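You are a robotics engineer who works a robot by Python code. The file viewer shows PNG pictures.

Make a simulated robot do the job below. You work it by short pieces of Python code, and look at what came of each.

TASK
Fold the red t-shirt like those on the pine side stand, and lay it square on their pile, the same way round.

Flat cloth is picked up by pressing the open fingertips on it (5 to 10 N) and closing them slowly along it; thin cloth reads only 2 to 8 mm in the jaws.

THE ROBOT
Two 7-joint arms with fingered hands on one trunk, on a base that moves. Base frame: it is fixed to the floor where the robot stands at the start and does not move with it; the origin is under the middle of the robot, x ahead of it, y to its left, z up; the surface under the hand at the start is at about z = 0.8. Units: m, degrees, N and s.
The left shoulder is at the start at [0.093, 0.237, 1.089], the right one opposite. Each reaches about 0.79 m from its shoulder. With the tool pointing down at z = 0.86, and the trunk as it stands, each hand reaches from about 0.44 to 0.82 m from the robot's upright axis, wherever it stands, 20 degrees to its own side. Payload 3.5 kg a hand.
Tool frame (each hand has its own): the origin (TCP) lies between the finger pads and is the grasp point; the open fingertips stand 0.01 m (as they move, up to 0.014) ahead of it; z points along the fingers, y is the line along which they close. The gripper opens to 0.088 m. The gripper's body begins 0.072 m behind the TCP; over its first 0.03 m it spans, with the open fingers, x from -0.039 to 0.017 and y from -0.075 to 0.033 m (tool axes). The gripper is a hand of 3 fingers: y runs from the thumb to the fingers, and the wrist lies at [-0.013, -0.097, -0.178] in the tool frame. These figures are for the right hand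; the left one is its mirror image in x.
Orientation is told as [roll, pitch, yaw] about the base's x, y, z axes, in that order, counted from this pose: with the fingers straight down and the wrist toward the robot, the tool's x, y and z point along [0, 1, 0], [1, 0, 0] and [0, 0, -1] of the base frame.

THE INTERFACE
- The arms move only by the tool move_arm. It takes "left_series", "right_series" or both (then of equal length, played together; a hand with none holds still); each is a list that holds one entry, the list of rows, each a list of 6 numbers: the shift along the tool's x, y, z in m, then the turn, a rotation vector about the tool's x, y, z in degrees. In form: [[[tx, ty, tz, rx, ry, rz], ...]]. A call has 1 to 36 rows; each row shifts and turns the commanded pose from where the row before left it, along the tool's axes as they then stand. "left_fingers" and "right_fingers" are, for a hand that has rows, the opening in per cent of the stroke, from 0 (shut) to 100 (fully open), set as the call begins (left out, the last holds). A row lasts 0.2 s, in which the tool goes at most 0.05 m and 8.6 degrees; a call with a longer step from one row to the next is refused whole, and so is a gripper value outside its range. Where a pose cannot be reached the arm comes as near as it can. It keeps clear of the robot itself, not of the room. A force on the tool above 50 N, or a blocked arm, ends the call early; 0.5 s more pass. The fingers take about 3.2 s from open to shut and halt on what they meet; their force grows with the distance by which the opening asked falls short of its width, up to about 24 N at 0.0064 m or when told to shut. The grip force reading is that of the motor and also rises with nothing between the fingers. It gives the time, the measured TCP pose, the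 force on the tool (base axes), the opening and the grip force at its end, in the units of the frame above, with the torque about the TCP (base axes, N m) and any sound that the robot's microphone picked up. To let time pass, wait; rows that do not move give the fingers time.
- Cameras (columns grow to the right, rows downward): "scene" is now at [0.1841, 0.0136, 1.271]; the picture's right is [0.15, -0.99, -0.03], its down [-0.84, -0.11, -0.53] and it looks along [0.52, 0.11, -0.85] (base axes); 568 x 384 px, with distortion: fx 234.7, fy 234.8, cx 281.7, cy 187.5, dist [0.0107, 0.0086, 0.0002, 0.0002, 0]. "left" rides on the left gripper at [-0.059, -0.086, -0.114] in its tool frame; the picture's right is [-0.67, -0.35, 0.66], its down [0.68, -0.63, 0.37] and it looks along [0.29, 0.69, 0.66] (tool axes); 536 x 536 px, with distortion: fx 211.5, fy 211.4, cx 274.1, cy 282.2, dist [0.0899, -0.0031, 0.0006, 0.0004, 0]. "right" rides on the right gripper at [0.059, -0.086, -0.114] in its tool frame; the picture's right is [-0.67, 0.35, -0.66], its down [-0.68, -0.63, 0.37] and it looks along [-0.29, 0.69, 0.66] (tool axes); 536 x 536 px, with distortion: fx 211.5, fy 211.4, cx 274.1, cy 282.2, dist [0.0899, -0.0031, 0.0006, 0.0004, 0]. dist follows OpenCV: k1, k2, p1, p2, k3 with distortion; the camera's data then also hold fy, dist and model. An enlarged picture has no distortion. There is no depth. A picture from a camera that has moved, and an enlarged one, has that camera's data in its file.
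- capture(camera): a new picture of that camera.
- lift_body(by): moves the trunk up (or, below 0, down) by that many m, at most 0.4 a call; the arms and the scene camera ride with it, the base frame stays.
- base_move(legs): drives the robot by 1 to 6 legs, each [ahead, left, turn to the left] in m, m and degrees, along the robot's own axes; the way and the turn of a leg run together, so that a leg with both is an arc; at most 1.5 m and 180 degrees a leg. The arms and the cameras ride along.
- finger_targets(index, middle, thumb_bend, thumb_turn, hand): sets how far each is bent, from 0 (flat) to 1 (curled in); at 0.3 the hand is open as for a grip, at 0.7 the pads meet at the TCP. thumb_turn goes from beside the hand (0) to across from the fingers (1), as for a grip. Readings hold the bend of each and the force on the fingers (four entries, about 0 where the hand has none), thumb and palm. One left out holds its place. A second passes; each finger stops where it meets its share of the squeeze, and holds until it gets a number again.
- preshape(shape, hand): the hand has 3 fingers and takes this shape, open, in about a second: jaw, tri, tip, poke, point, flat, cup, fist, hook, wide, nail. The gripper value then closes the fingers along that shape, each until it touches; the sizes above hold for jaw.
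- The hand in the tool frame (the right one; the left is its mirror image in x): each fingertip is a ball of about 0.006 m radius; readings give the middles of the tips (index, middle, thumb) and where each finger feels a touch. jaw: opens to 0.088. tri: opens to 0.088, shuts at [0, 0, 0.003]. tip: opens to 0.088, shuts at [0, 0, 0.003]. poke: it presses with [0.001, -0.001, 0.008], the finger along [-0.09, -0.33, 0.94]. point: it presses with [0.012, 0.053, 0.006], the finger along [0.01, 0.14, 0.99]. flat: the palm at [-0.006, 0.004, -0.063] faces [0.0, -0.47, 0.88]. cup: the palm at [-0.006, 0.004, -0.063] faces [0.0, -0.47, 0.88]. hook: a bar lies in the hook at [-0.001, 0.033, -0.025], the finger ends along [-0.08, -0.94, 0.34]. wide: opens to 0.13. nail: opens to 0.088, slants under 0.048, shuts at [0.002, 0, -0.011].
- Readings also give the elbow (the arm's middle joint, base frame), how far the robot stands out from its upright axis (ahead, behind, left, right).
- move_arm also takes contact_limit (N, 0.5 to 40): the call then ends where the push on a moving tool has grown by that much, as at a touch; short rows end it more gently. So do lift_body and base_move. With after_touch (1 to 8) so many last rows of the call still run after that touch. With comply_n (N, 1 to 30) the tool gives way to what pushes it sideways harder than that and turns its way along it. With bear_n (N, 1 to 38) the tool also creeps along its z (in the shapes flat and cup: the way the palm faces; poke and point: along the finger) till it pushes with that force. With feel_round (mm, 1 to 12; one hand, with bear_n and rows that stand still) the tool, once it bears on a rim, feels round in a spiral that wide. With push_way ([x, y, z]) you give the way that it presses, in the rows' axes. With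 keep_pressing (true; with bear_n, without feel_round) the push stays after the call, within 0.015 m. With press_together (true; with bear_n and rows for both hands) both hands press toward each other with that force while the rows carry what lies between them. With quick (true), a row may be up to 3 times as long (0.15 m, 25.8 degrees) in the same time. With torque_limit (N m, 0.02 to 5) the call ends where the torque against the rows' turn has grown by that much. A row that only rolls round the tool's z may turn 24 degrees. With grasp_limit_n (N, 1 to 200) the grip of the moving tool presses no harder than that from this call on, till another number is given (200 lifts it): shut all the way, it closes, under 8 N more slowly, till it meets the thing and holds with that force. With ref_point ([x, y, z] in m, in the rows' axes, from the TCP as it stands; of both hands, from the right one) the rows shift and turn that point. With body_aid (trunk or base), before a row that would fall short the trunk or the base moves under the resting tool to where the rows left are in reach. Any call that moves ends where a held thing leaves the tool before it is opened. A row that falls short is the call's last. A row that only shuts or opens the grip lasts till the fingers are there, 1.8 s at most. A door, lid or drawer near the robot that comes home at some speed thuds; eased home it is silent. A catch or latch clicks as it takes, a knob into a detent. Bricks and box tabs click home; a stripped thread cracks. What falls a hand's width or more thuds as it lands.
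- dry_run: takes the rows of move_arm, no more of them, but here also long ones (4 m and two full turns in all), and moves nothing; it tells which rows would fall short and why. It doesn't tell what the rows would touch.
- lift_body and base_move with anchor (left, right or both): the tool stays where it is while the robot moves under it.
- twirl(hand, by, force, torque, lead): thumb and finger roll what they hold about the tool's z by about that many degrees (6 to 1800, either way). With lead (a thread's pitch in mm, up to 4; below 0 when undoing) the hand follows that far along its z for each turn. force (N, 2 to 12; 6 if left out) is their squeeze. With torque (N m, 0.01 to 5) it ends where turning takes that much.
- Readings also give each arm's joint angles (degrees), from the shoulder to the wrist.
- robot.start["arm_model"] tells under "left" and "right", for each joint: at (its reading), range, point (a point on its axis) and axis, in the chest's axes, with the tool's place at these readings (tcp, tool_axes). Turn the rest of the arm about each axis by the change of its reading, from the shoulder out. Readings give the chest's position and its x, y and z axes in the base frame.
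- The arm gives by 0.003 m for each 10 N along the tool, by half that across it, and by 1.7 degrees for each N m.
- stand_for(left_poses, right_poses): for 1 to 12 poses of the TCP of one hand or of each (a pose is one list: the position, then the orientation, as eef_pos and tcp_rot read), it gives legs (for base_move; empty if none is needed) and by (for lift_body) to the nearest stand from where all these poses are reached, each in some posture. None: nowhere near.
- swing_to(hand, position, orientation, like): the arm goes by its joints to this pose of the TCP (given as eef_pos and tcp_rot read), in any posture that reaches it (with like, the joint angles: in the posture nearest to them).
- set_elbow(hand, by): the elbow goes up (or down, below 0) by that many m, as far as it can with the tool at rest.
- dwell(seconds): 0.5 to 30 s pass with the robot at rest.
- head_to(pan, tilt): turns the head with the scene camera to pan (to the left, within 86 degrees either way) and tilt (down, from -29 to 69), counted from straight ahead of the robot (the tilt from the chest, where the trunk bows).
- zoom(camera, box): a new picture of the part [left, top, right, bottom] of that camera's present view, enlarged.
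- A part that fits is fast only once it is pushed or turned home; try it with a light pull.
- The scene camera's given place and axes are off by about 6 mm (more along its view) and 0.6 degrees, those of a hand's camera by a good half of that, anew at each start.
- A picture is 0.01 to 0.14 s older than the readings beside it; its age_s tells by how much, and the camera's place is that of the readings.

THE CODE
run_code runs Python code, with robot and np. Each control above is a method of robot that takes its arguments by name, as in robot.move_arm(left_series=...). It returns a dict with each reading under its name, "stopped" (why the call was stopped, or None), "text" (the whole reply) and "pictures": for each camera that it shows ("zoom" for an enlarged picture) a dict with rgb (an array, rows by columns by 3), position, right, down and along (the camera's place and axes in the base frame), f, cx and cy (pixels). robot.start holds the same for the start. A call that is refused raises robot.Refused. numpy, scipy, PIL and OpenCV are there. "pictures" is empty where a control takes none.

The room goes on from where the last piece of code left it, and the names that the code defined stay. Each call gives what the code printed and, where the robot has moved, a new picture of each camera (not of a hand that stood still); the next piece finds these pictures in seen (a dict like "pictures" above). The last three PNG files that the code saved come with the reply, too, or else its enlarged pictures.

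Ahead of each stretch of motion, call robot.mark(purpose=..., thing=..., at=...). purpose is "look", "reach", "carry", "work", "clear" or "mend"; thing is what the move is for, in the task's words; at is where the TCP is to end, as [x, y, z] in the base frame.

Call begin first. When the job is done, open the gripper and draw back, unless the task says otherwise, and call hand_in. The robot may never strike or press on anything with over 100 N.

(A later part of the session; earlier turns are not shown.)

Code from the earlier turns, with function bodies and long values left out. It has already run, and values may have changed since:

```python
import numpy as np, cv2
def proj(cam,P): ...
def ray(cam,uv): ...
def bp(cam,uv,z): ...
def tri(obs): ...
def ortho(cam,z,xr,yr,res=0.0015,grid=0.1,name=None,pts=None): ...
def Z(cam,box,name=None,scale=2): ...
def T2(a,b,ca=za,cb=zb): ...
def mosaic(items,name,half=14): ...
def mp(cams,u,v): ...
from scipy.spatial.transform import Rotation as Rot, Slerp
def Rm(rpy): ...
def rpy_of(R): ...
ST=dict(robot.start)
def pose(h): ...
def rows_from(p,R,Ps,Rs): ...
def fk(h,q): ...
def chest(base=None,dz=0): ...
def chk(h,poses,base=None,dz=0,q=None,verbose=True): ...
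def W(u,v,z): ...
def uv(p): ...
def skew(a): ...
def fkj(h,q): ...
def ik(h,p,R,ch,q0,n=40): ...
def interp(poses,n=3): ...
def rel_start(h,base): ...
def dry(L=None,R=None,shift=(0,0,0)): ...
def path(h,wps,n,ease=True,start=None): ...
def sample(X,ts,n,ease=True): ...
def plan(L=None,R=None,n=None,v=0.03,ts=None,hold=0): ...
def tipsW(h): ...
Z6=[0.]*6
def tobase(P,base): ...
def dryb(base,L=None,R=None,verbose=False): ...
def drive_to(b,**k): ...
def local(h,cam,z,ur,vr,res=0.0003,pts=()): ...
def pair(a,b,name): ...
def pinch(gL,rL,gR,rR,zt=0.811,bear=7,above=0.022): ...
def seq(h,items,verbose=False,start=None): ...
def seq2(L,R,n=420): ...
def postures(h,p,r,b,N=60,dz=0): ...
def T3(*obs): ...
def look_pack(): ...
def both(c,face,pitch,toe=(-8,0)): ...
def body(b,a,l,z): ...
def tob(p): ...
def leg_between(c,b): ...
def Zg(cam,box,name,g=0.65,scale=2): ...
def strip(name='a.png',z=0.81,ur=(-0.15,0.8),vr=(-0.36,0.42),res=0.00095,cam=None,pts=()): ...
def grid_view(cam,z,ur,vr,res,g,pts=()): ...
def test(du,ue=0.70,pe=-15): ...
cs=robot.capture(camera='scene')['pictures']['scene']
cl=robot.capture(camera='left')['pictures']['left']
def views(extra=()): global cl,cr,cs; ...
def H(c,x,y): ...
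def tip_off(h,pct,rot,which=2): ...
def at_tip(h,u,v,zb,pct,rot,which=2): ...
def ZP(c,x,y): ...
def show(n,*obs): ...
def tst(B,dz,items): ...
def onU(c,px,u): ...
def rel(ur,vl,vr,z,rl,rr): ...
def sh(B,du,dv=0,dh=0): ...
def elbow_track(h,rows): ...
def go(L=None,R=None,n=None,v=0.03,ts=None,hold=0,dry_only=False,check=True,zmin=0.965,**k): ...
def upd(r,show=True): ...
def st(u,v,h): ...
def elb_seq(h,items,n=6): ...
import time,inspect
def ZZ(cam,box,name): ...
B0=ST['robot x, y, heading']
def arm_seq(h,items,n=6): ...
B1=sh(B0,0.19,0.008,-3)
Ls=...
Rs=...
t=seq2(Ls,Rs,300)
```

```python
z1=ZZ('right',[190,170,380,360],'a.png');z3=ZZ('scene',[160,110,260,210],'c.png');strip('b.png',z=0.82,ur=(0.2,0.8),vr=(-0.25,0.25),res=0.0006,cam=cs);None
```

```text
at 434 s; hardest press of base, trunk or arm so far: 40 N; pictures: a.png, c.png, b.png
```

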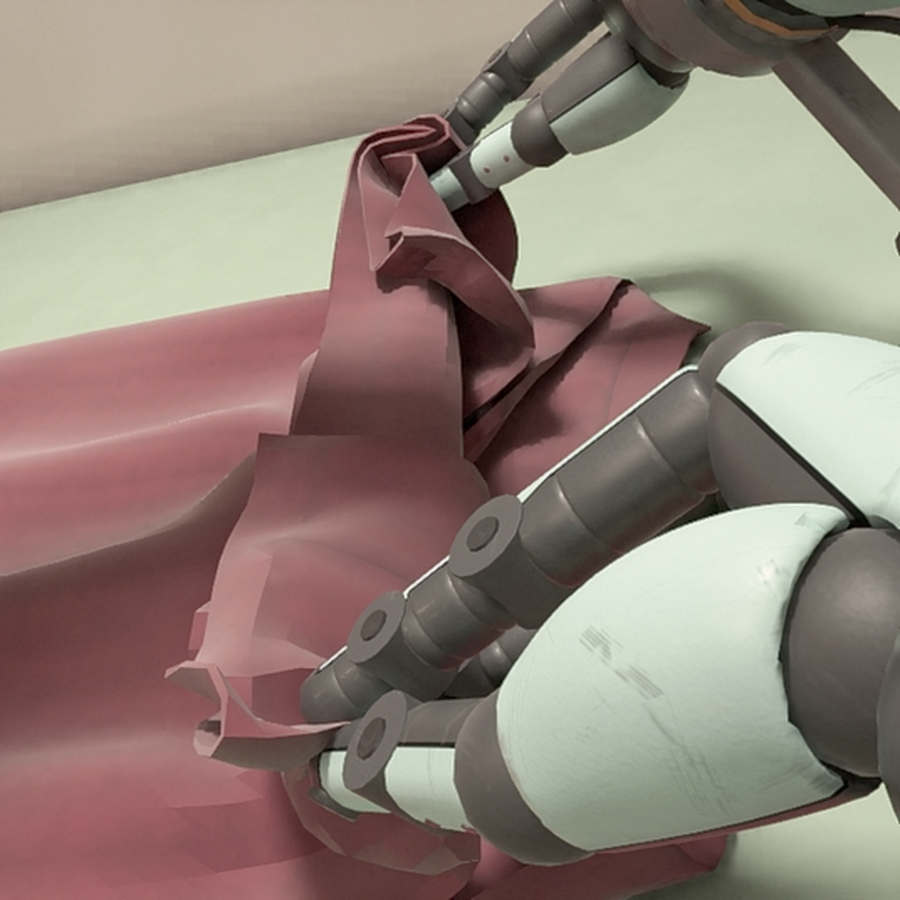

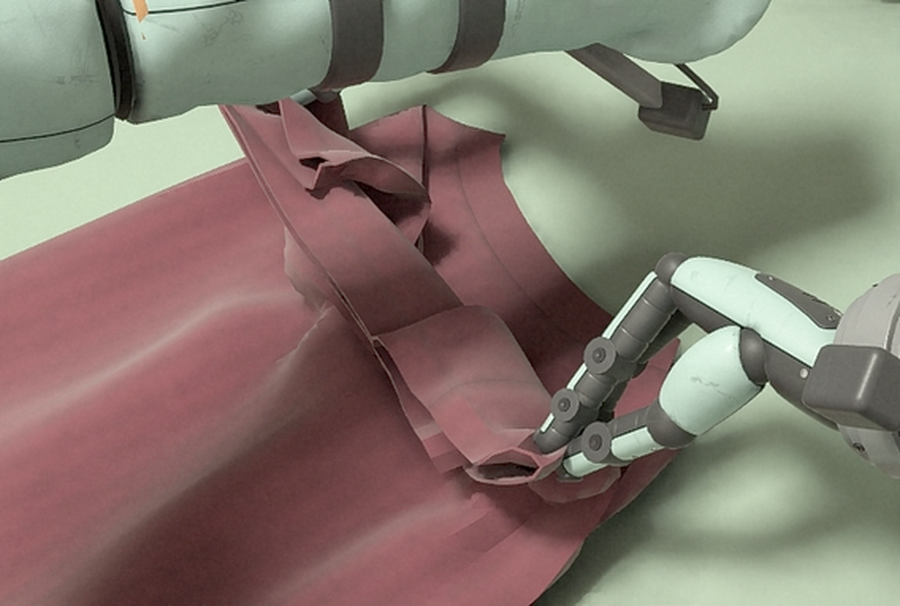

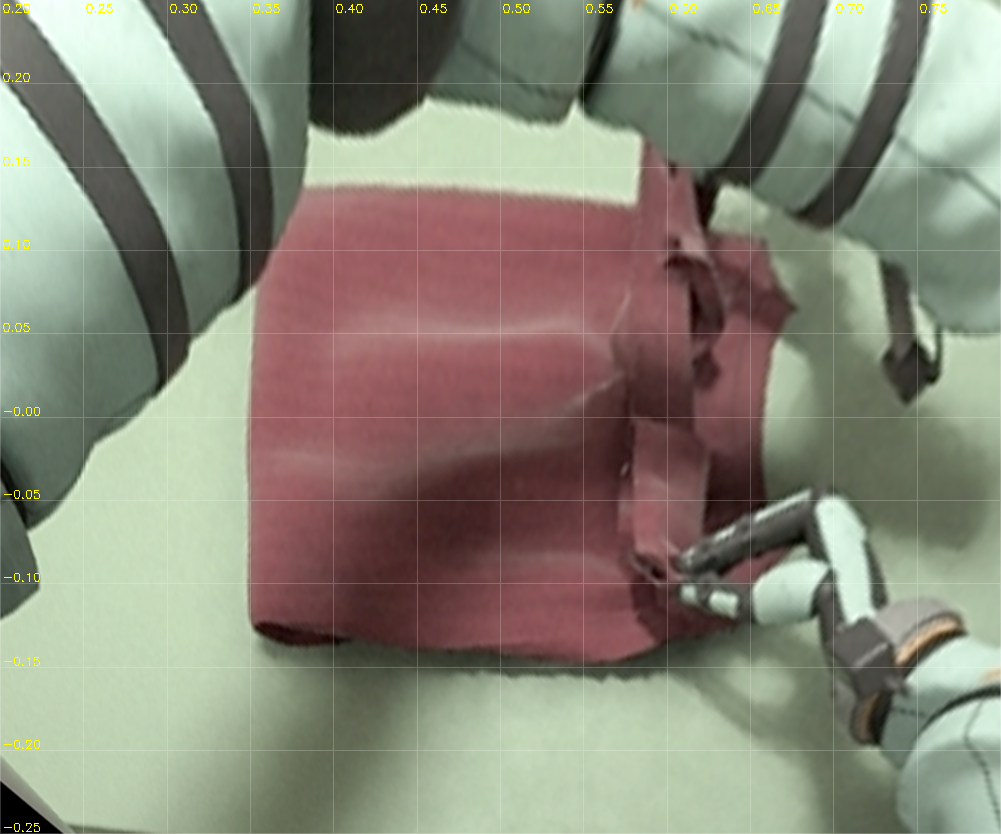

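```python
robot.mark(purpose='work',thing='red t-shirt: lay the hem flat on the shoulders',at=W(0.643,0.119,0.86).tolist())
r=go(L=[(W(0.643,0.119,0.862),[66,-5,-9])],R=[(W(0.641,-0.129,0.862),[68,0,-13])],zmin=0.86,v=0.012)
views();z1=ZZ('right',[160,170,380,390],'a.png');z3=ZZ('scene',[160,110,260,210],'c.png');strip('b.png',z=0.82,ur=(0.2,0.8),vr=(-0.25,0.25),res=0.0006,cam=cs);None
```

```text
elbow left now [0.479, 0.063, 1.05] lowest [0.448 0.016 1.031] end [0.448 0.016 1.031]
  elbow right now [0.017, -0.325, 0.885] lowest [ 0.002 -0.332  0.881] end [ 0.002 -0.332  0.881]
t 435.5 stopped None base [-0.0184, 0.0857, -43.3]
  left [0.6579, -0.1044, 0.8621] [66.0, -5.2, -8.9] F [0.2, 0.3, 0.2] w 0.0 gf 24.4 ff [0.1, 0.0, 0.0, 0.0, 0.0, 0.0]
  right [0.4108, -0.1151, 0.8623] [67.9, 0.1, -12.9] F [-3.2, 0.3, -1.2] w 0.0 gf 23.7 ff [0.0, 0.1, 0.0, 0.0, 0.0, 0.1]
  elbows [0.45, 0.02, 1.034] [0.001, -0.332, 0.881]
at 436 s; hardest press of base, trunk or arm so far: 40 N; pictures: scene, right, left, a.png, c.png, b.png
```

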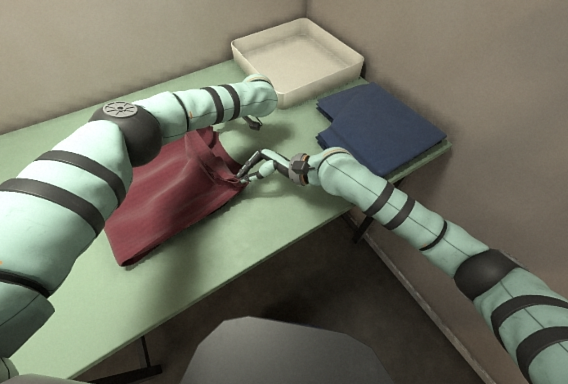

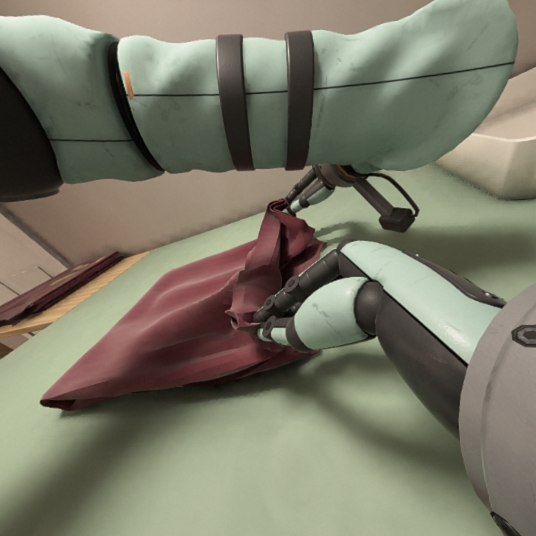

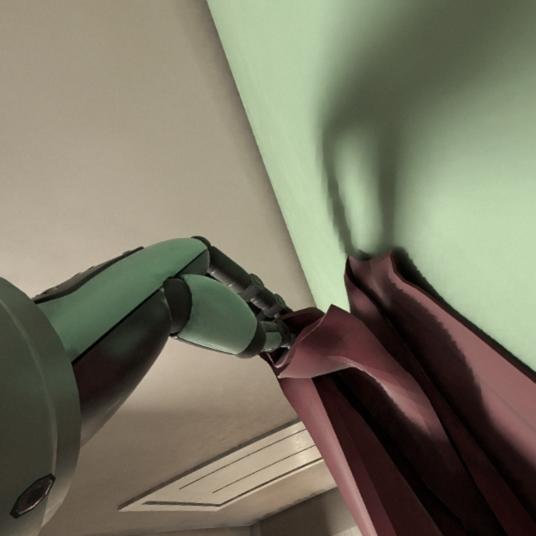

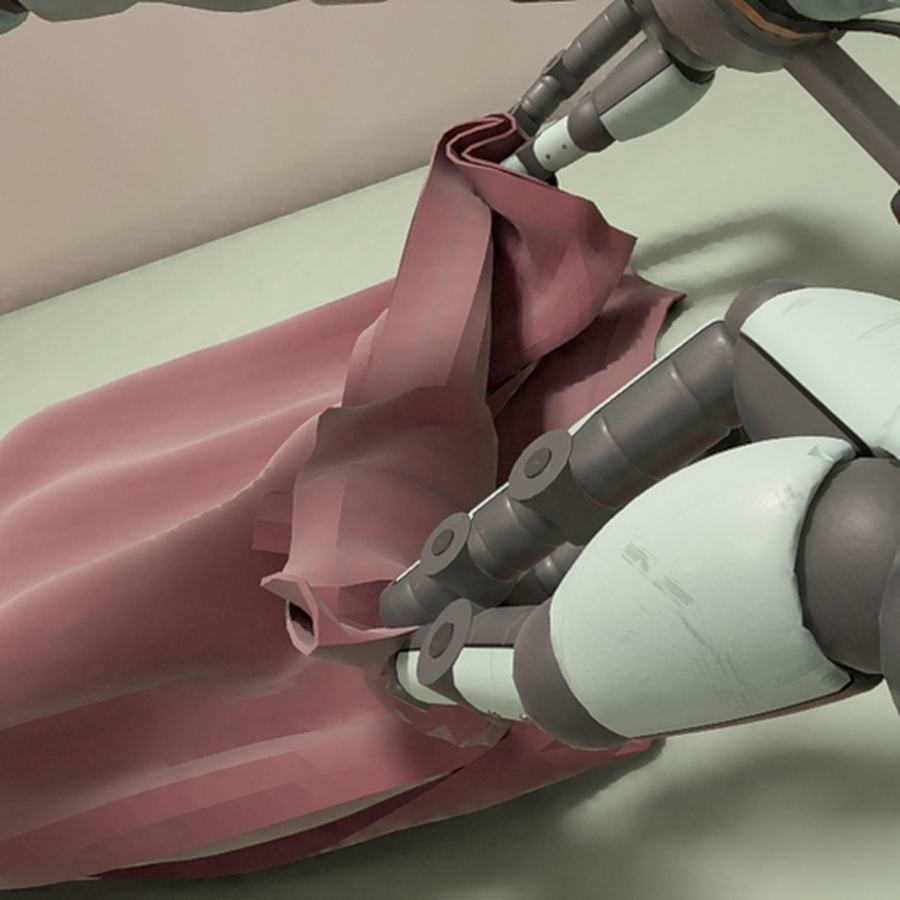

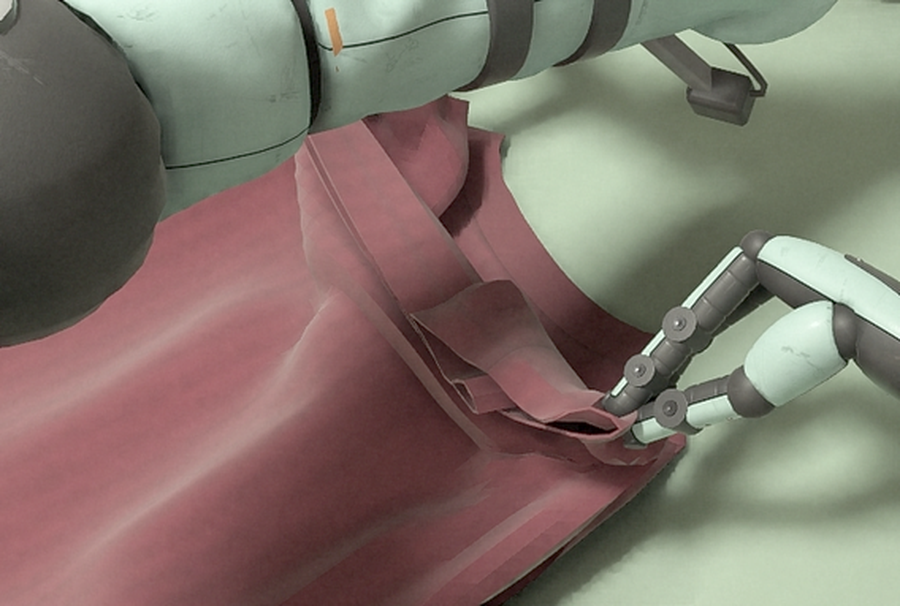

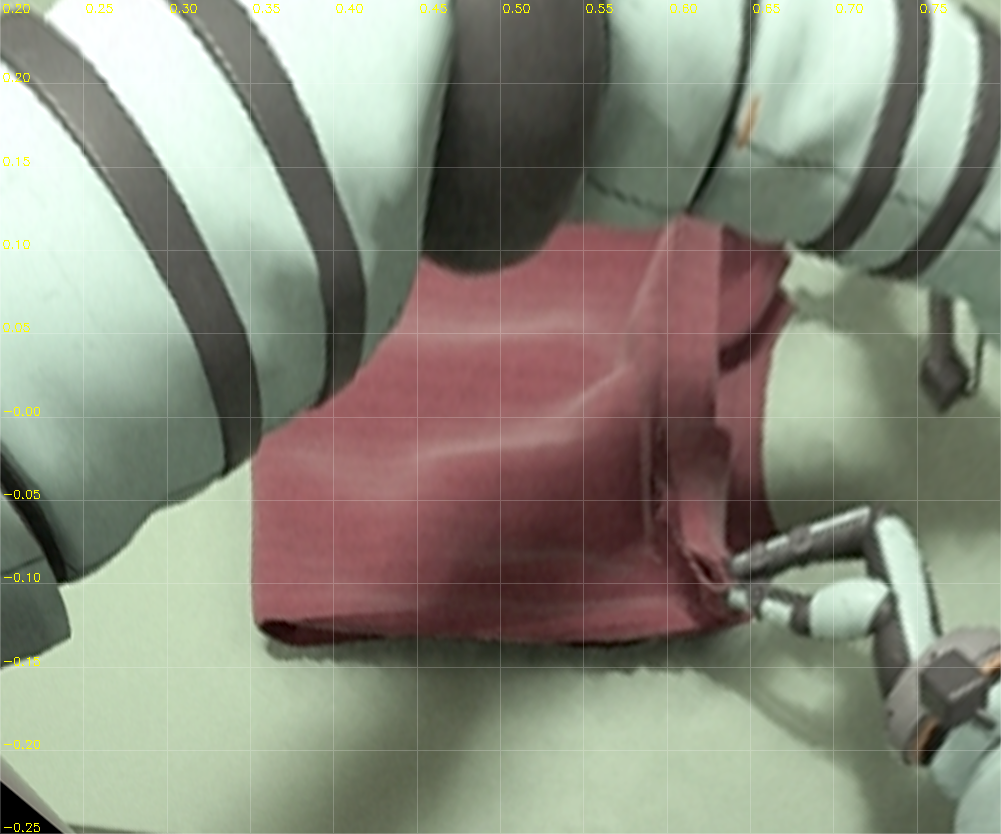

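```python
robot.mark(purpose='clear',thing='red t-shirt hem',at=W(0.70,0.119,0.89).tolist())
kw=plan(L=[(W(0.665,0.119,0.864),[62,-5,-9]),(W(0.70,0.119,0.895),[45,-5,-9])],R=[(W(0.663,-0.129,0.864),[64,0,-13]),(W(0.70,-0.129,0.895),[45,0,-13])],v=0.014)
kw={k:[[Z6]*2+v[0]] for k,v in kw.items()}
t=robot.dry_run(**kw)['text'];print(t[:300])
if t.startswith('every'):
    r=upd(robot.move_arm(**kw,left_fingers=35,right_fingers=35))
views();z3=ZZ('scene',[160,110,260,210],'c.png');None
```

```text
every row is in reach
left fingertips at the last pose, as now bent (base frame): [[0.663, -0.162, 0.889], [0.664, -0.151, 0.898], [0.651, -0.155, 0.892]]
right fingertips at the last pose, as now bent (base frame): [[0.416, -0.167, 0.897], [0.414, -0.178, 0.886], [0.408, -0.171, 0.891]]
t 438.8 stopped None base [-0.0184, 0.0857, -43.3]
  left [0.6609, -0.1603, 0.8944] [45.0, -4.6, -8.9] F [-0.9, -1.0, -0.7] w 0.0315 gf 0.1 ff [0.1, 0.0, 0.0, 0.1, 0.1, 0.0]
  right [0.413, -0.1724, 0.8947] [44.8, -0.2, -13.3] F [-0.7, -0.2, -0.6] w 0.0313 gf 0.0 ff [0.1, 0.0, 0.0, 0.1, 0.0, 0.1]
at 439 s; hardest press of base, trunk or arm so far: 40 N; pictures: scene, right, left, s.png, h.png, c.png
```

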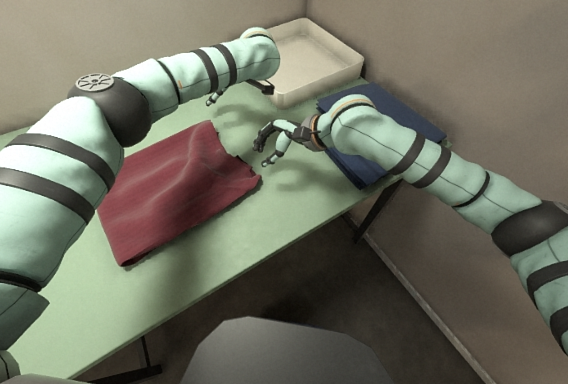

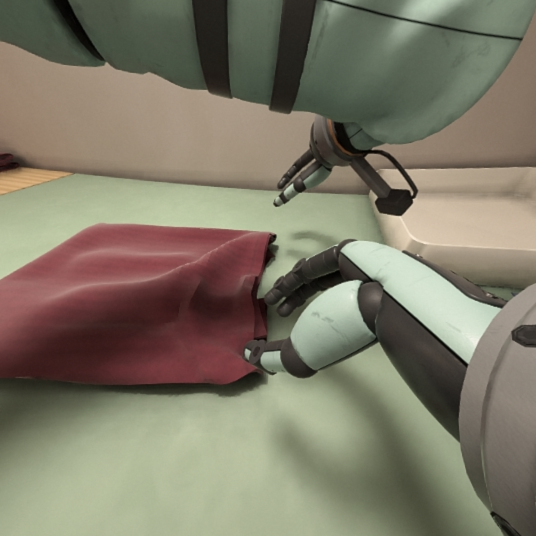

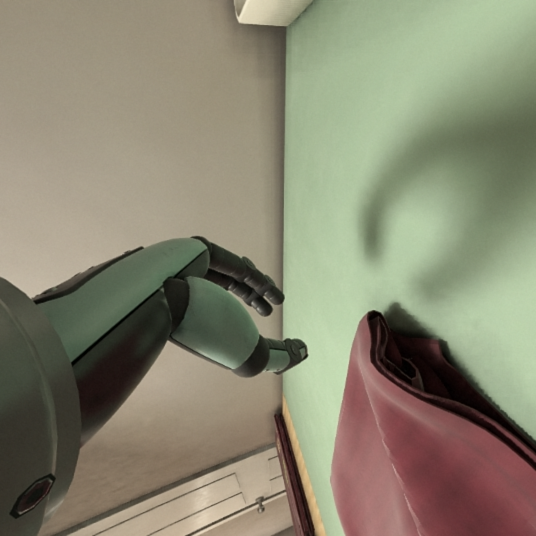

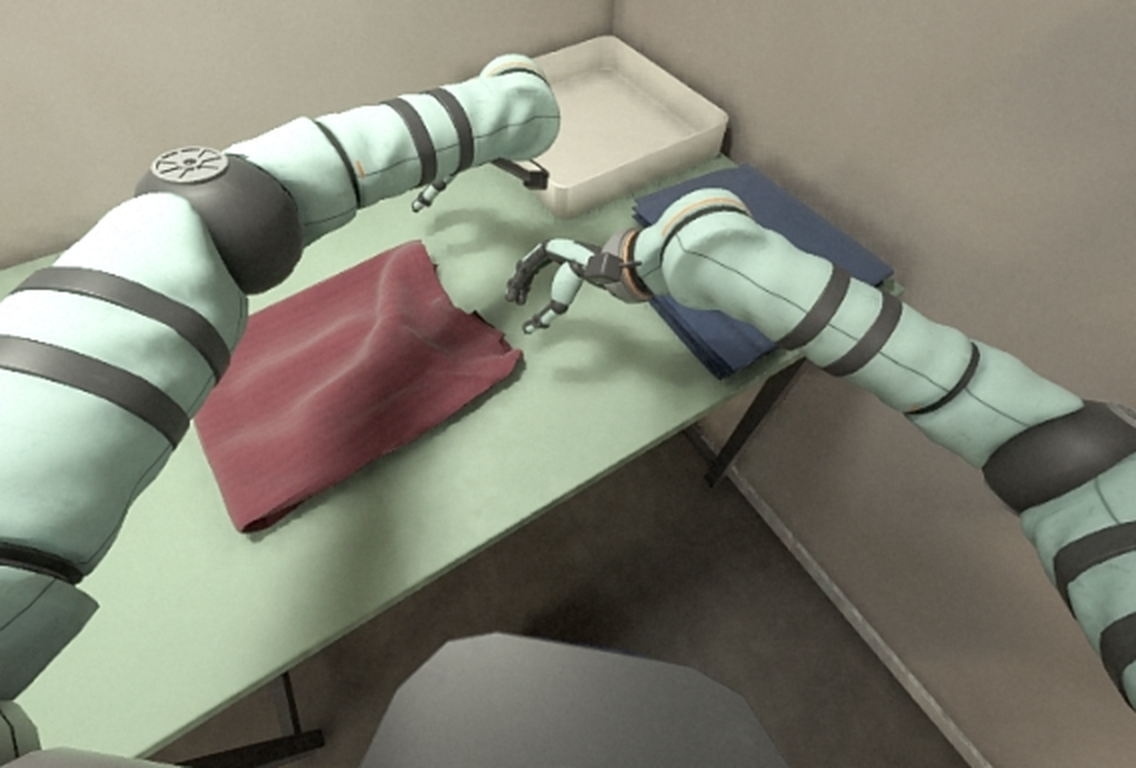

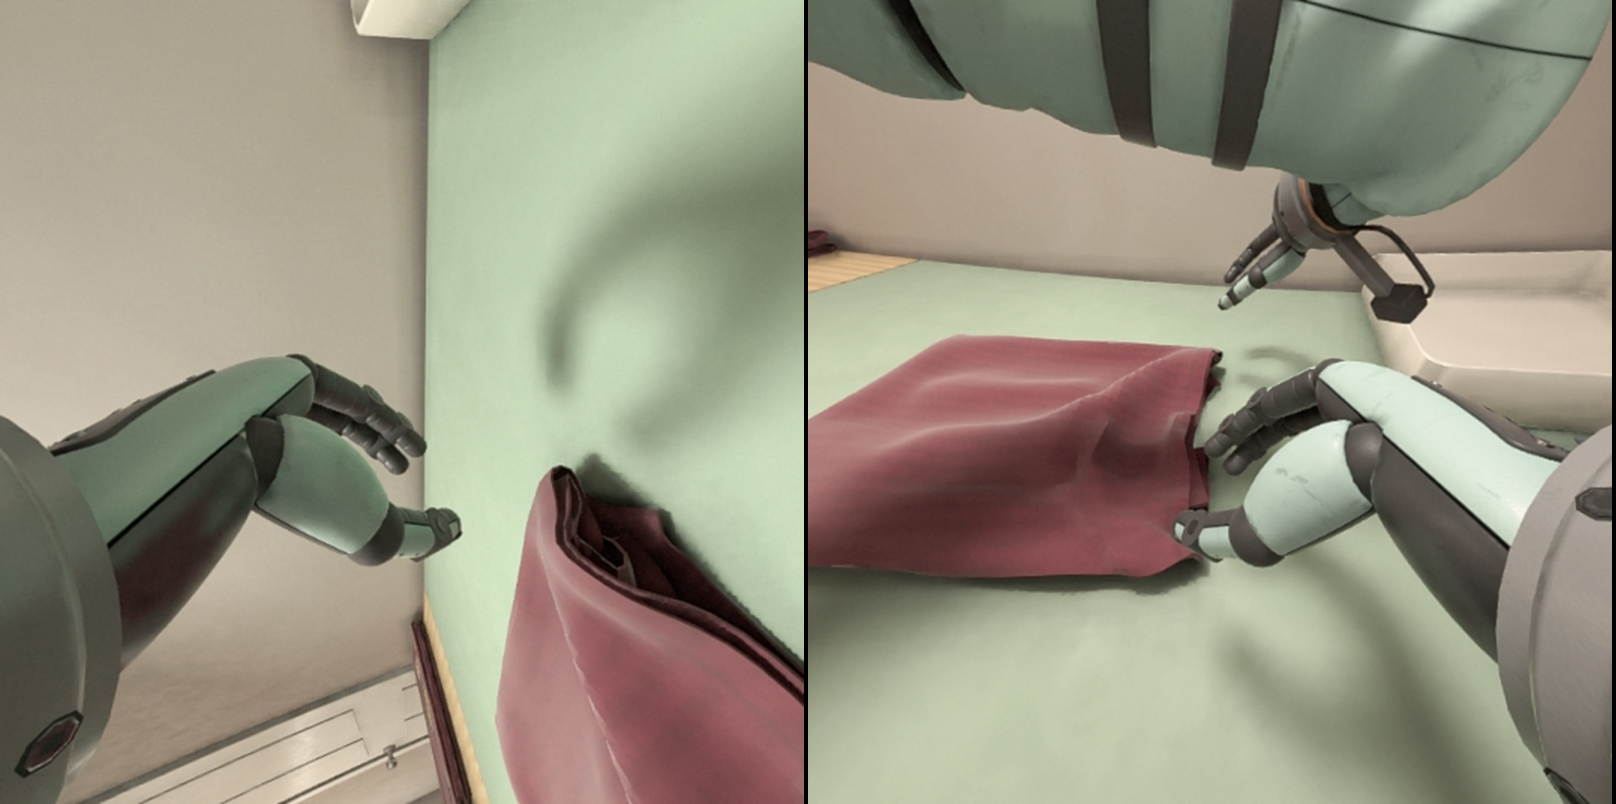

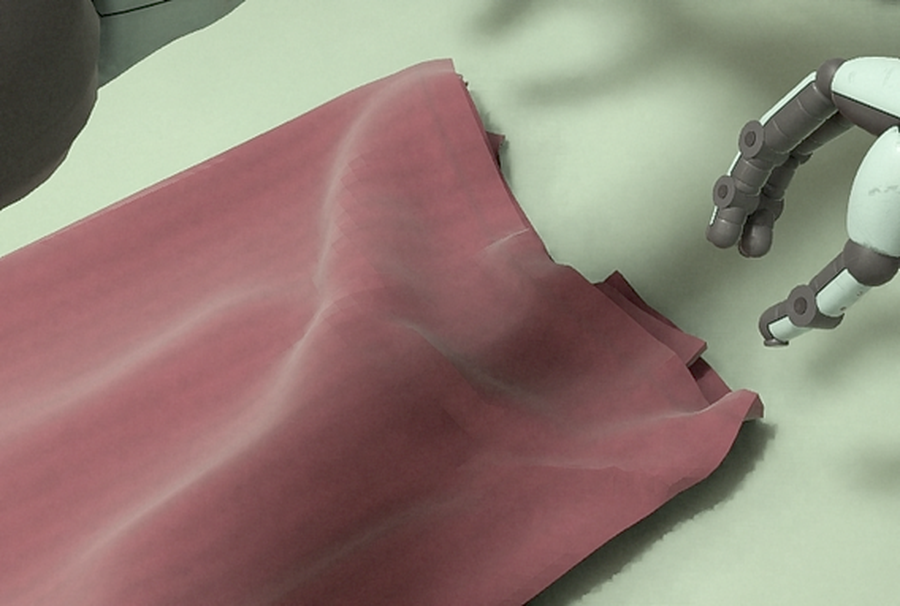

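```python
strip('b.png',z=0.82,ur=(0.25,0.8),vr=(-0.22,0.22),res=0.00055,cam=cs)
z2=ZZ('left',[316,290,536,510],'a.png');z1=ZZ('right',[60,190,320,450],'c.png')
```

```text
at 439 s; hardest press of base, trunk or arm so far: 40 N; pictures: b.png, a.png, c.png
```

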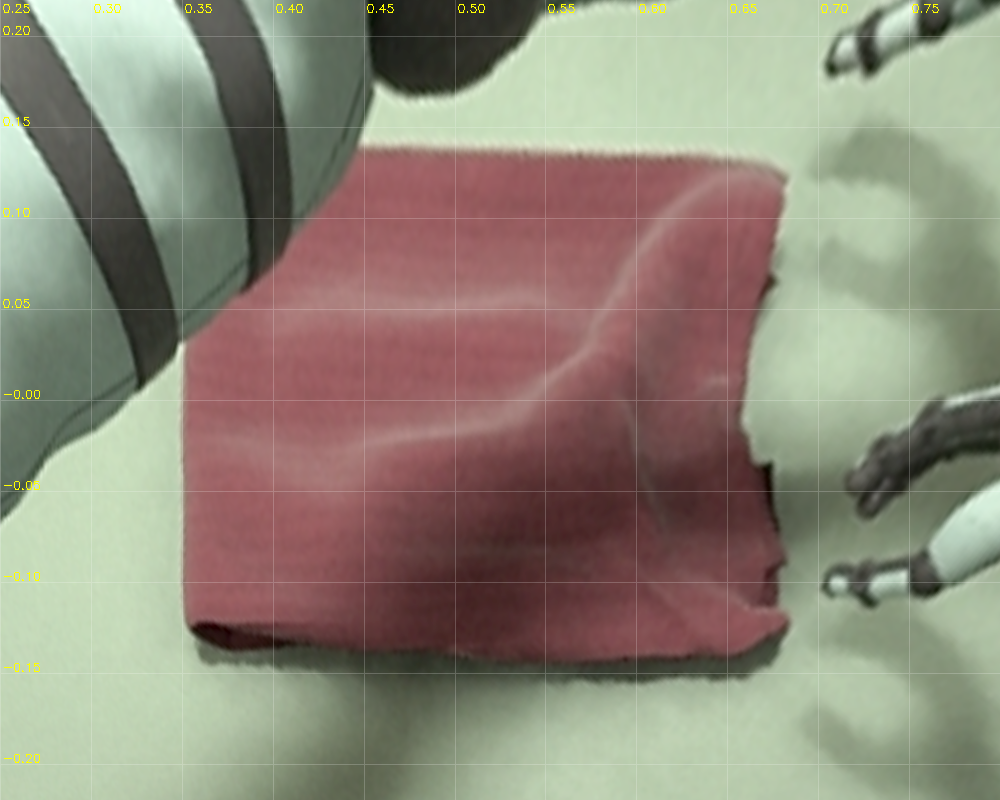

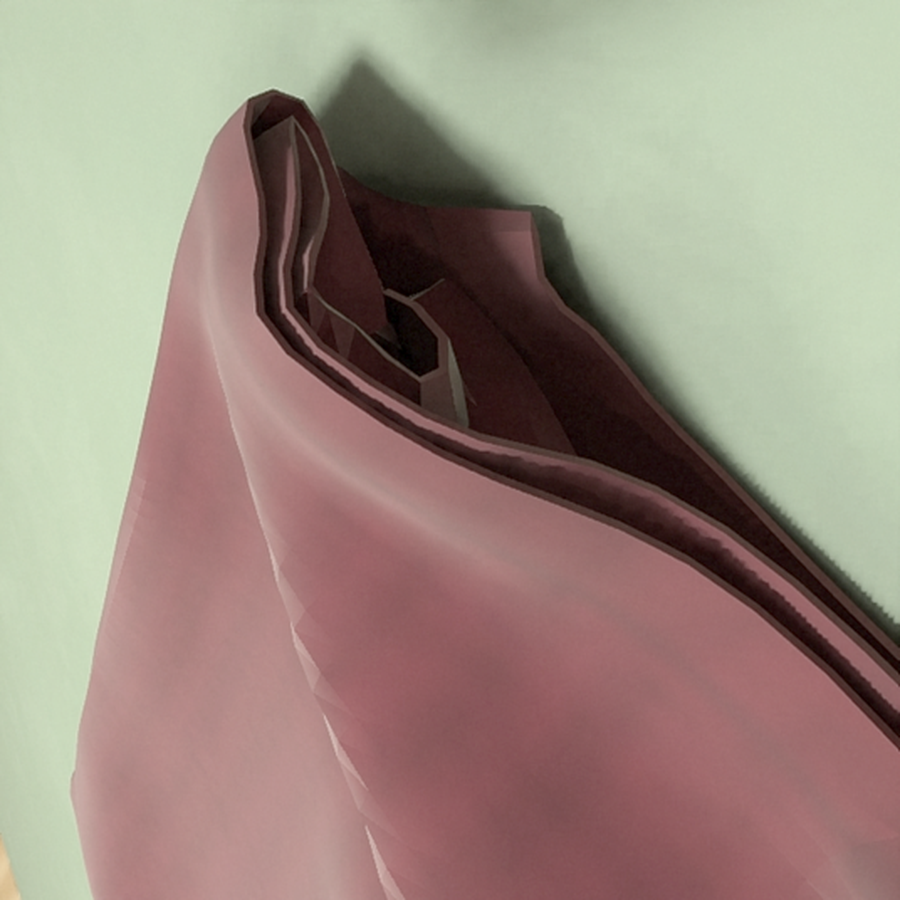

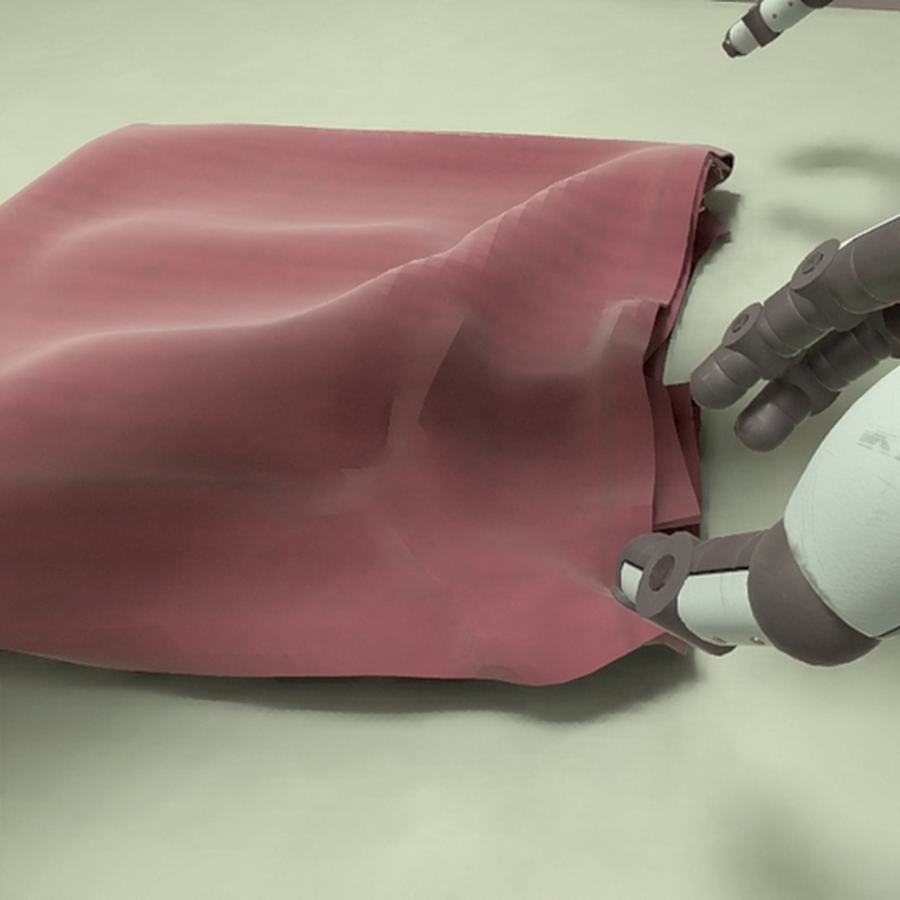

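```python
HW=0.096
Bn=ST['robot x, y, heading']
def chain(Bp,yl=-80,yr=-85):
    gl,gr=W(0.634,0.095,0.815),W(0.629,-0.097,0.815)
    up=np.array([0,0,0.1])
    Ls=[(Bn,W(0.69,0.11,0.94),[10,0,-30]),(Bp,gl+up,[0,0,-55]),(Bp,gl+up,[0,0,yl]),(Bp,gl,[0,0,yl])]
    Rs=[(Bn,W(0.69,-0.12,0.94),[10,0,-35]),(Bp,gr+up,[0,0,-60]),(Bp,gr+up,[0,0,yr]),(Bp,gr,[0,0,yr])]
    for u,z in ((0.61,0.92),(0.55,1.03),(0.47,1.12),(0.45,1.2)):
        l,r=both(W(u,0,z),-87,0,(yl+87,yr+87));Ls.append((Bp,)+l);Rs.append((Bp,)+r)
    return Ls,Rs
for Bp in ([-0.018,0.086,-43.3],[-0.025,0.18,-43],[-0.04,0.263,-40],[-0.03,0.263,-50],[-0.03,0.33,-50]):
    Ls,Rs=chain(Bp);print(Bp,seq2(Ls,Rs,260))
    print('  L',[e[:2] for e in elb_seq('left',Ls)]);print('  R',[e[:2] for e in elb_seq('right',Rs)])
    print('  q',elb_seq('left',Ls)[3][2],elb_seq('right',Rs)[3][2])
print(robot.start['arm_model']['left']['range'],robot.start['arm_model']['right']['range'])
```

```text
[-0.018, 0.086, -43.3] right hand would fall short: row 3, 4, 5, 6, 7, 8 (row 3: the arm would meet the robot's body; short by 0.0 m and 19.0 degrees; no clear posture reaches the last pose from here; it does with the base 0.0 m ahead and 0.2 to the left; with body_aid the robot loo
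  L [(1.078, 0), (1.09, 0), (1.078, 0), (1.03, 0), (1.04, 0), (1.096, 0), (1.152, 0), (1.185, 0)]
  R [(0.973, 0), (1.083, 0), (1.113, 0), (1.084, 0), (1.096, 0), (1.165, 0), (1.207, 24), (1.242, 40)]
  q [57, 70, -49, 85, 104, -55, -1] [112, -16, -98, 47, 114, -112, 165]
[-0.025, 0.18, -43] right hand would fall short: row 6, 7, 8 (row 6: the arm would meet the robot's body; short by 0.093 m and 0.0 degrees; no clear posture reaches the last pose from here; it does with the base 0.141 m ahead and 0.141 to the left; with body_aid the robot looks f
  L [(1.078, 0), (1.068, 0), (1.057, 0), (1.008, 0), (1.017, 0), (1.07, 0), (1.125, 0), (1.165, 0)]
  R [(0.973, 0), (1.081, 0), (1.101, 0), (1.052, 0), (1.062, 0), (1.134, 0), (1.208, 4), (1.223, 25)]
  q [68, 52, -49, 66, 99, -62, 0] [100, -3, -84, 53, 96, -119, 160]
[-0.04, 0.263, -40] left hand would fall short: row 4 (row 4: the arm is stretched; short by 0.017 m and 0.0 degrees; another posture of the arm reaches the last pose; with body_aid the robot looks for a place from which the rows are in reach)
    right hand would fall short: row 7, 8 (row 7: the arm would meet the robot's body; short by 0.09 m and 0.0 degrees; no clear posture reaches the last pose from here; it does with the base 0.071 m ahead and 0.071 to the left; it does with the tool turned by [22
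  L [(1.078, 0), (1.07, 0), (1.069, 0), (1.044, 3), (1.053, 10), (1.119, 23), (1.181, 32), (1.232, 19)]
  R [(0.973, 0), (1.08, 0), (1.09, 0), (1.044, 0), (1.053, 0), (1.115, 0), (1.188, 0), (1.228, 12)]
  q [88, 22, -45, 11, 104, -62, -28] [95, 7, -79, 53, 88, -115, 149]
[-0.03, 0.263, -50] right hand would fall short: row 4, 5, 6, 7, 8 (row 4: the arm would meet the robot's body; short by 0.049 m and 0.0 degrees; no clear posture reaches the last pose from here; it does with the base 0.141 m ahead and 0.141 to the left; with body_aid the robot l
  L [(1.078, 0), (1.069, 0), (1.06, 0), (1.012, 0), (1.02, 0), (1.07, 0), (1.123, 0), (1.164, 0)]
  R [(0.973, 0), (1.079, 0), (1.088, 0), (1.043, 0), (1.052, 0), (1.106, 0), (1.167, 6), (1.215, 23)]
  q [71, 49, -48, 53, 99, -61, -2] [99, -12, -77, 30, 80, -104, 133]
[-0.03, 0.33, -50] right hand would fall short: row 4, 6, 7, 8 (row 4: the arm would meet the robot's body; short by 0.03 m and 0.0 degrees; no clear posture reaches the last pose from here; it does with the base 0.071 m ahead and 0.071 to the left; it does with the tool turned 
  L [(1.078, 0), (1.072, 0), (1.071, 0), (1.043, 2), (1.059, 11), (1.119, 26), (1.183, 37), (1.234, 25)]
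  R [(0.973, 0), (1.078, 0), (1.085, 0), (1.045, 1), (1.056, 6), (1.113, 6), (1.171, 2), (1.214, 17)]
  q [86, 27, -44, 11, 102, -60, -24] [100, -14, -74, 11, 74, -90, 114]
[[-66.0, 170.0], [-23.0, 147.0], [-147.0, 147.0], [2.0, 144.0], [-164.0, 164.0], [-164.0, 164.0], [-172.0, 172.0]] [[-66.0, 170.0], [-23.0, 147.0], [-147.0, 147.0], [2.0, 144.0], [-164.0, 164.0], [-164.0, 164.0], [-172.0, 172.0]]
at 439 s; hardest press of base, trunk or arm so far: 40 N; pictures: scene
```

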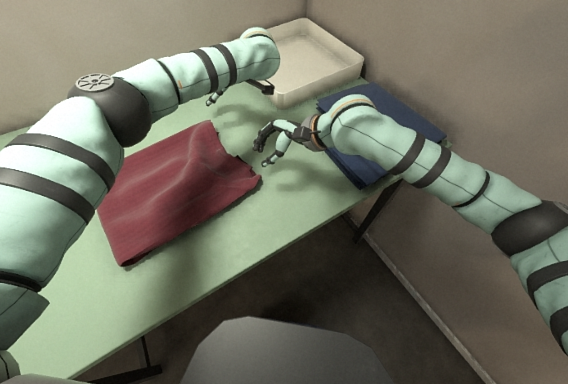

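```python
def chain(Bp,yl=-82,yr=-85):
    gl,gr=W(0.634,0.095,0.815),W(0.629,-0.097,0.815)
    up=np.array([0,0,0.08])
    Ls=[(Bn,W(0.69,0.11,0.94),[10,0,-30]),(Bp,gl+up,[0,0,-55]),(Bp,gl+up,[0,0,yl]),(Bp,gl,[0,0,yl])]
    Rs=[(Bn,W(0.69,-0.12,0.94),[10,0,-35]),(Bp,gr+up,[0,0,-60]),(Bp,gr+up,[0,0,yr]),(Bp,gr,[0,0,yr])]
    for u,v,z,f,p in ((0.622,0,0.88,-87,0),(0.60,0,0.96,-85,0),(0.575,0,1.04,-78,0),(0.56,0,1.11,-66,-5),(0.57,-0.01,1.16,-52,-12),(0.63,-0.04,1.17,-42,-20)):
        l,r=both(W(u,v,z),f,p,(yl+87,yr+87));Ls.append((Bp,)+l);Rs.append((Bp,)+r)
    return Ls,Rs
for Bp in ([-0.025,0.16,-40],[-0.025,0.19,-42],[-0.025,0.21,-42],[-0.025,0.19,-36]):
    Ls,Rs=chain(Bp);print(Bp,seq2(Ls,Rs,260))
    print('  L',[e[:2] for e in elb_seq('left',Ls)]);print('  R',[e[:2] for e in elb_seq('right',Rs)])
    print('  q',elb_seq('left',Ls)[3][2],elb_seq('right',Rs)[3][2],elb_seq('left',Ls)[-1][2],elb_seq('right',Rs)[-1][2])
z1=ZZ('scene',[195,110,275,190],'c.png')
for n,o in (('far neck',[H(cl,668,512),ZP(z1,0,0)]),): pass
for n,px in (('far neck pt',(668,512)),('far sh. corner?',(597,492))):
    c,p=H(cl,*px);print(n,uv(bp(c,p,0.805)) if True else '')
```

```text
[-0.025, 0.16, -40] every row is in reach
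  L [(1.078, 0), (1.058, 0), (1.047, 0), (1.007, 0), (1.012, 0), (1.046, 0), (1.088, 0), (1.13, 0), (1.162, 0), (1.183, 0)]
  R [(0.973, 0), (1.08, 0), (1.092, 0), (1.075, 0), (1.082, 0), (1.13, 0), (1.181, 0), (1.22, 0), (1.241, 0), (1.214, 0)]
  q [69, 50, -49, 65, 102, -63, -5] [104, 0, -92, 58, 105, -116, 166] [103, 79, -53, 111, 96, -99, 89] [119, 32, -60, 89, 93, -120, 116]
[-0.025, 0.19, -42] every row is in reach
  L [(1.078, 0), (1.057, 0), (1.047, 0), (1.008, 0), (1.013, 0), (1.046, 0), (1.087, 0), (1.129, 0), (1.162, 0), (1.183, 0)]
  R [(0.973, 0), (1.079, 0), (1.086, 0), (1.049, 0), (1.056, 0), (1.097, 0), (1.148, 0), (1.189, 0), (1.203, 0), (1.169, 0)]
  q [70, 48, -49, 61, 101, -63, -4] [98, 0, -82, 56, 96, -120, 161] [104, 77, -54, 108, 94, -100, 91] [110, 27, -48, 86, 85, -125, 108]
[-0.025, 0.21, -42] every row is in reach
  L [(1.078, 0), (1.056, 0), (1.047, 0), (1.008, 0), (1.013, 0), (1.045, 0), (1.086, 0), (1.127, 0), (1.16, 0), (1.183, 0)]
  R [(0.973, 0), (1.079, 0), (1.084, 0), (1.048, 0), (1.054, 0), (1.094, 0), (1.145, 0), (1.186, 0), (1.2, 0), (1.167, 0)]
  q [73, 44, -49, 55, 100, -64, -6] [97, 2, -82, 56, 94, -120, 159] [105, 73, -55, 105, 93, -101, 91] [109, 29, -47, 85, 83, -122, 104]
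[-0.025, 0.19, -36] every row is in reach
  L [(1.078, 0), (1.053, 0), (1.046, 0), (1.008, 0), (1.012, 0), (1.043, 0), (1.082, 0), (1.124, 0), (1.157, 0), (1.181, 0)]
  R [(0.973, 0), (1.079, 0), (1.094, 0), (1.093, 0), (1.1, 0), (1.15, 0), (1.2, 0), (1.237, 0), (1.255, 0), (1.225, 0)]
  q [76, 36, -49, 49, 101, -65, -10] [105, 10, -97, 67, 107, -112, 167] [106, 67, -56, 103, 92, -98, 89] [119, 43, -65, 94, 94, -115, 114]
far neck pt [0.697 0.075]
far sh. corner? [0.681 0.105]
at 439 s; hardest press of base, trunk or arm so far: 40 N; pictures: scene, c.png
```

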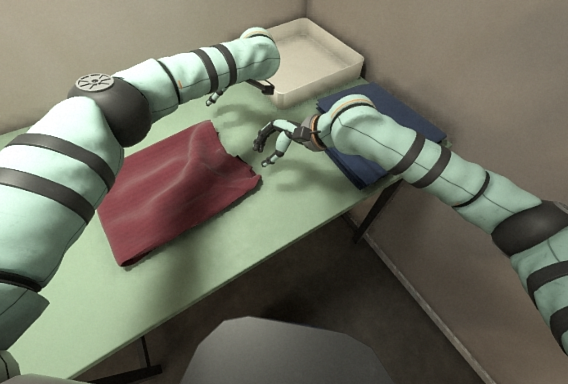

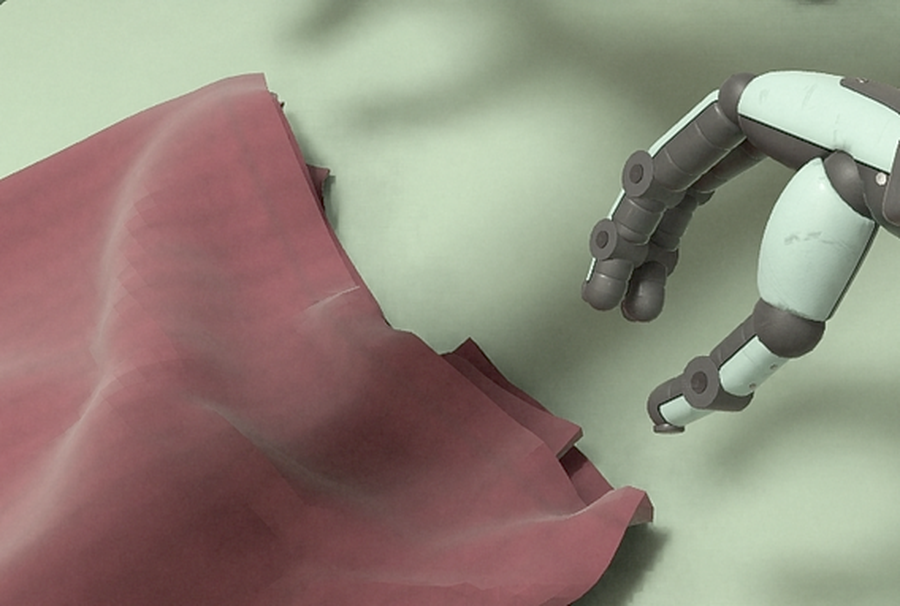

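```python
def Q(c,x,y): return (c,((x+.5)/c['s']-.5,(y+.5)/c['s']-.5))
zs=z1
zl=ZZ('left',[316,290,536,510],'a.png');zr=ZZ('right',[230,200,330,300],'b.png')
show('far neck',Q(zs,330,170),Q(zl,533,212))
show('far hem corner',Q(zs,265,75),Q(zl,262,95))
for z in (0.803,0.808,0.815):
    print(z,'scene',uv(bp(*Q(zs,330,170),z)),'left',uv(bp(*Q(zl,533,212),z)),'left edge',uv(bp(*Q(zl,340,168),z)),uv(bp(*Q(zl,430,206),z)))
for n,p in (('near neck?',(470,338)),('flap corner',(583,432)),('x',(575,447)),('near hem corner',(650,505))):
    print(n,[uv(bp(*Q(zs,*p),z)) for z in (0.806,0.82)])
```

```text
far neck [0.685 0.085] 0.796 [[2.3, 2.2], [-8.2, -0.9]]
far hem corner [0.685 0.125] 0.815 [[0.9, 1.3], [-2.9, -0.5]]
0.803 scene [0.683 0.08 ] left [0.693 0.079] left edge [0.673 0.113] [0.68  0.094]
0.808 scene [0.682 0.075] left [0.698 0.076] left edge [0.678 0.109] [0.685 0.091]
0.815 scene [0.679 0.068] left [0.704 0.072] left edge [0.685 0.103] [0.692 0.086]
near neck? [array([ 0.68 , -0.023]), array([ 0.676, -0.035])]
flap corner [array([ 0.687, -0.081]), array([ 0.683, -0.091])]
x [array([ 0.682, -0.084]), array([ 0.678, -0.094])]
near hem corner [array([ 0.688, -0.119]), array([ 0.683, -0.127])]
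at 439 s; hardest press of base, trunk or arm so far: 40 N; pictures: a.png, b.png
```

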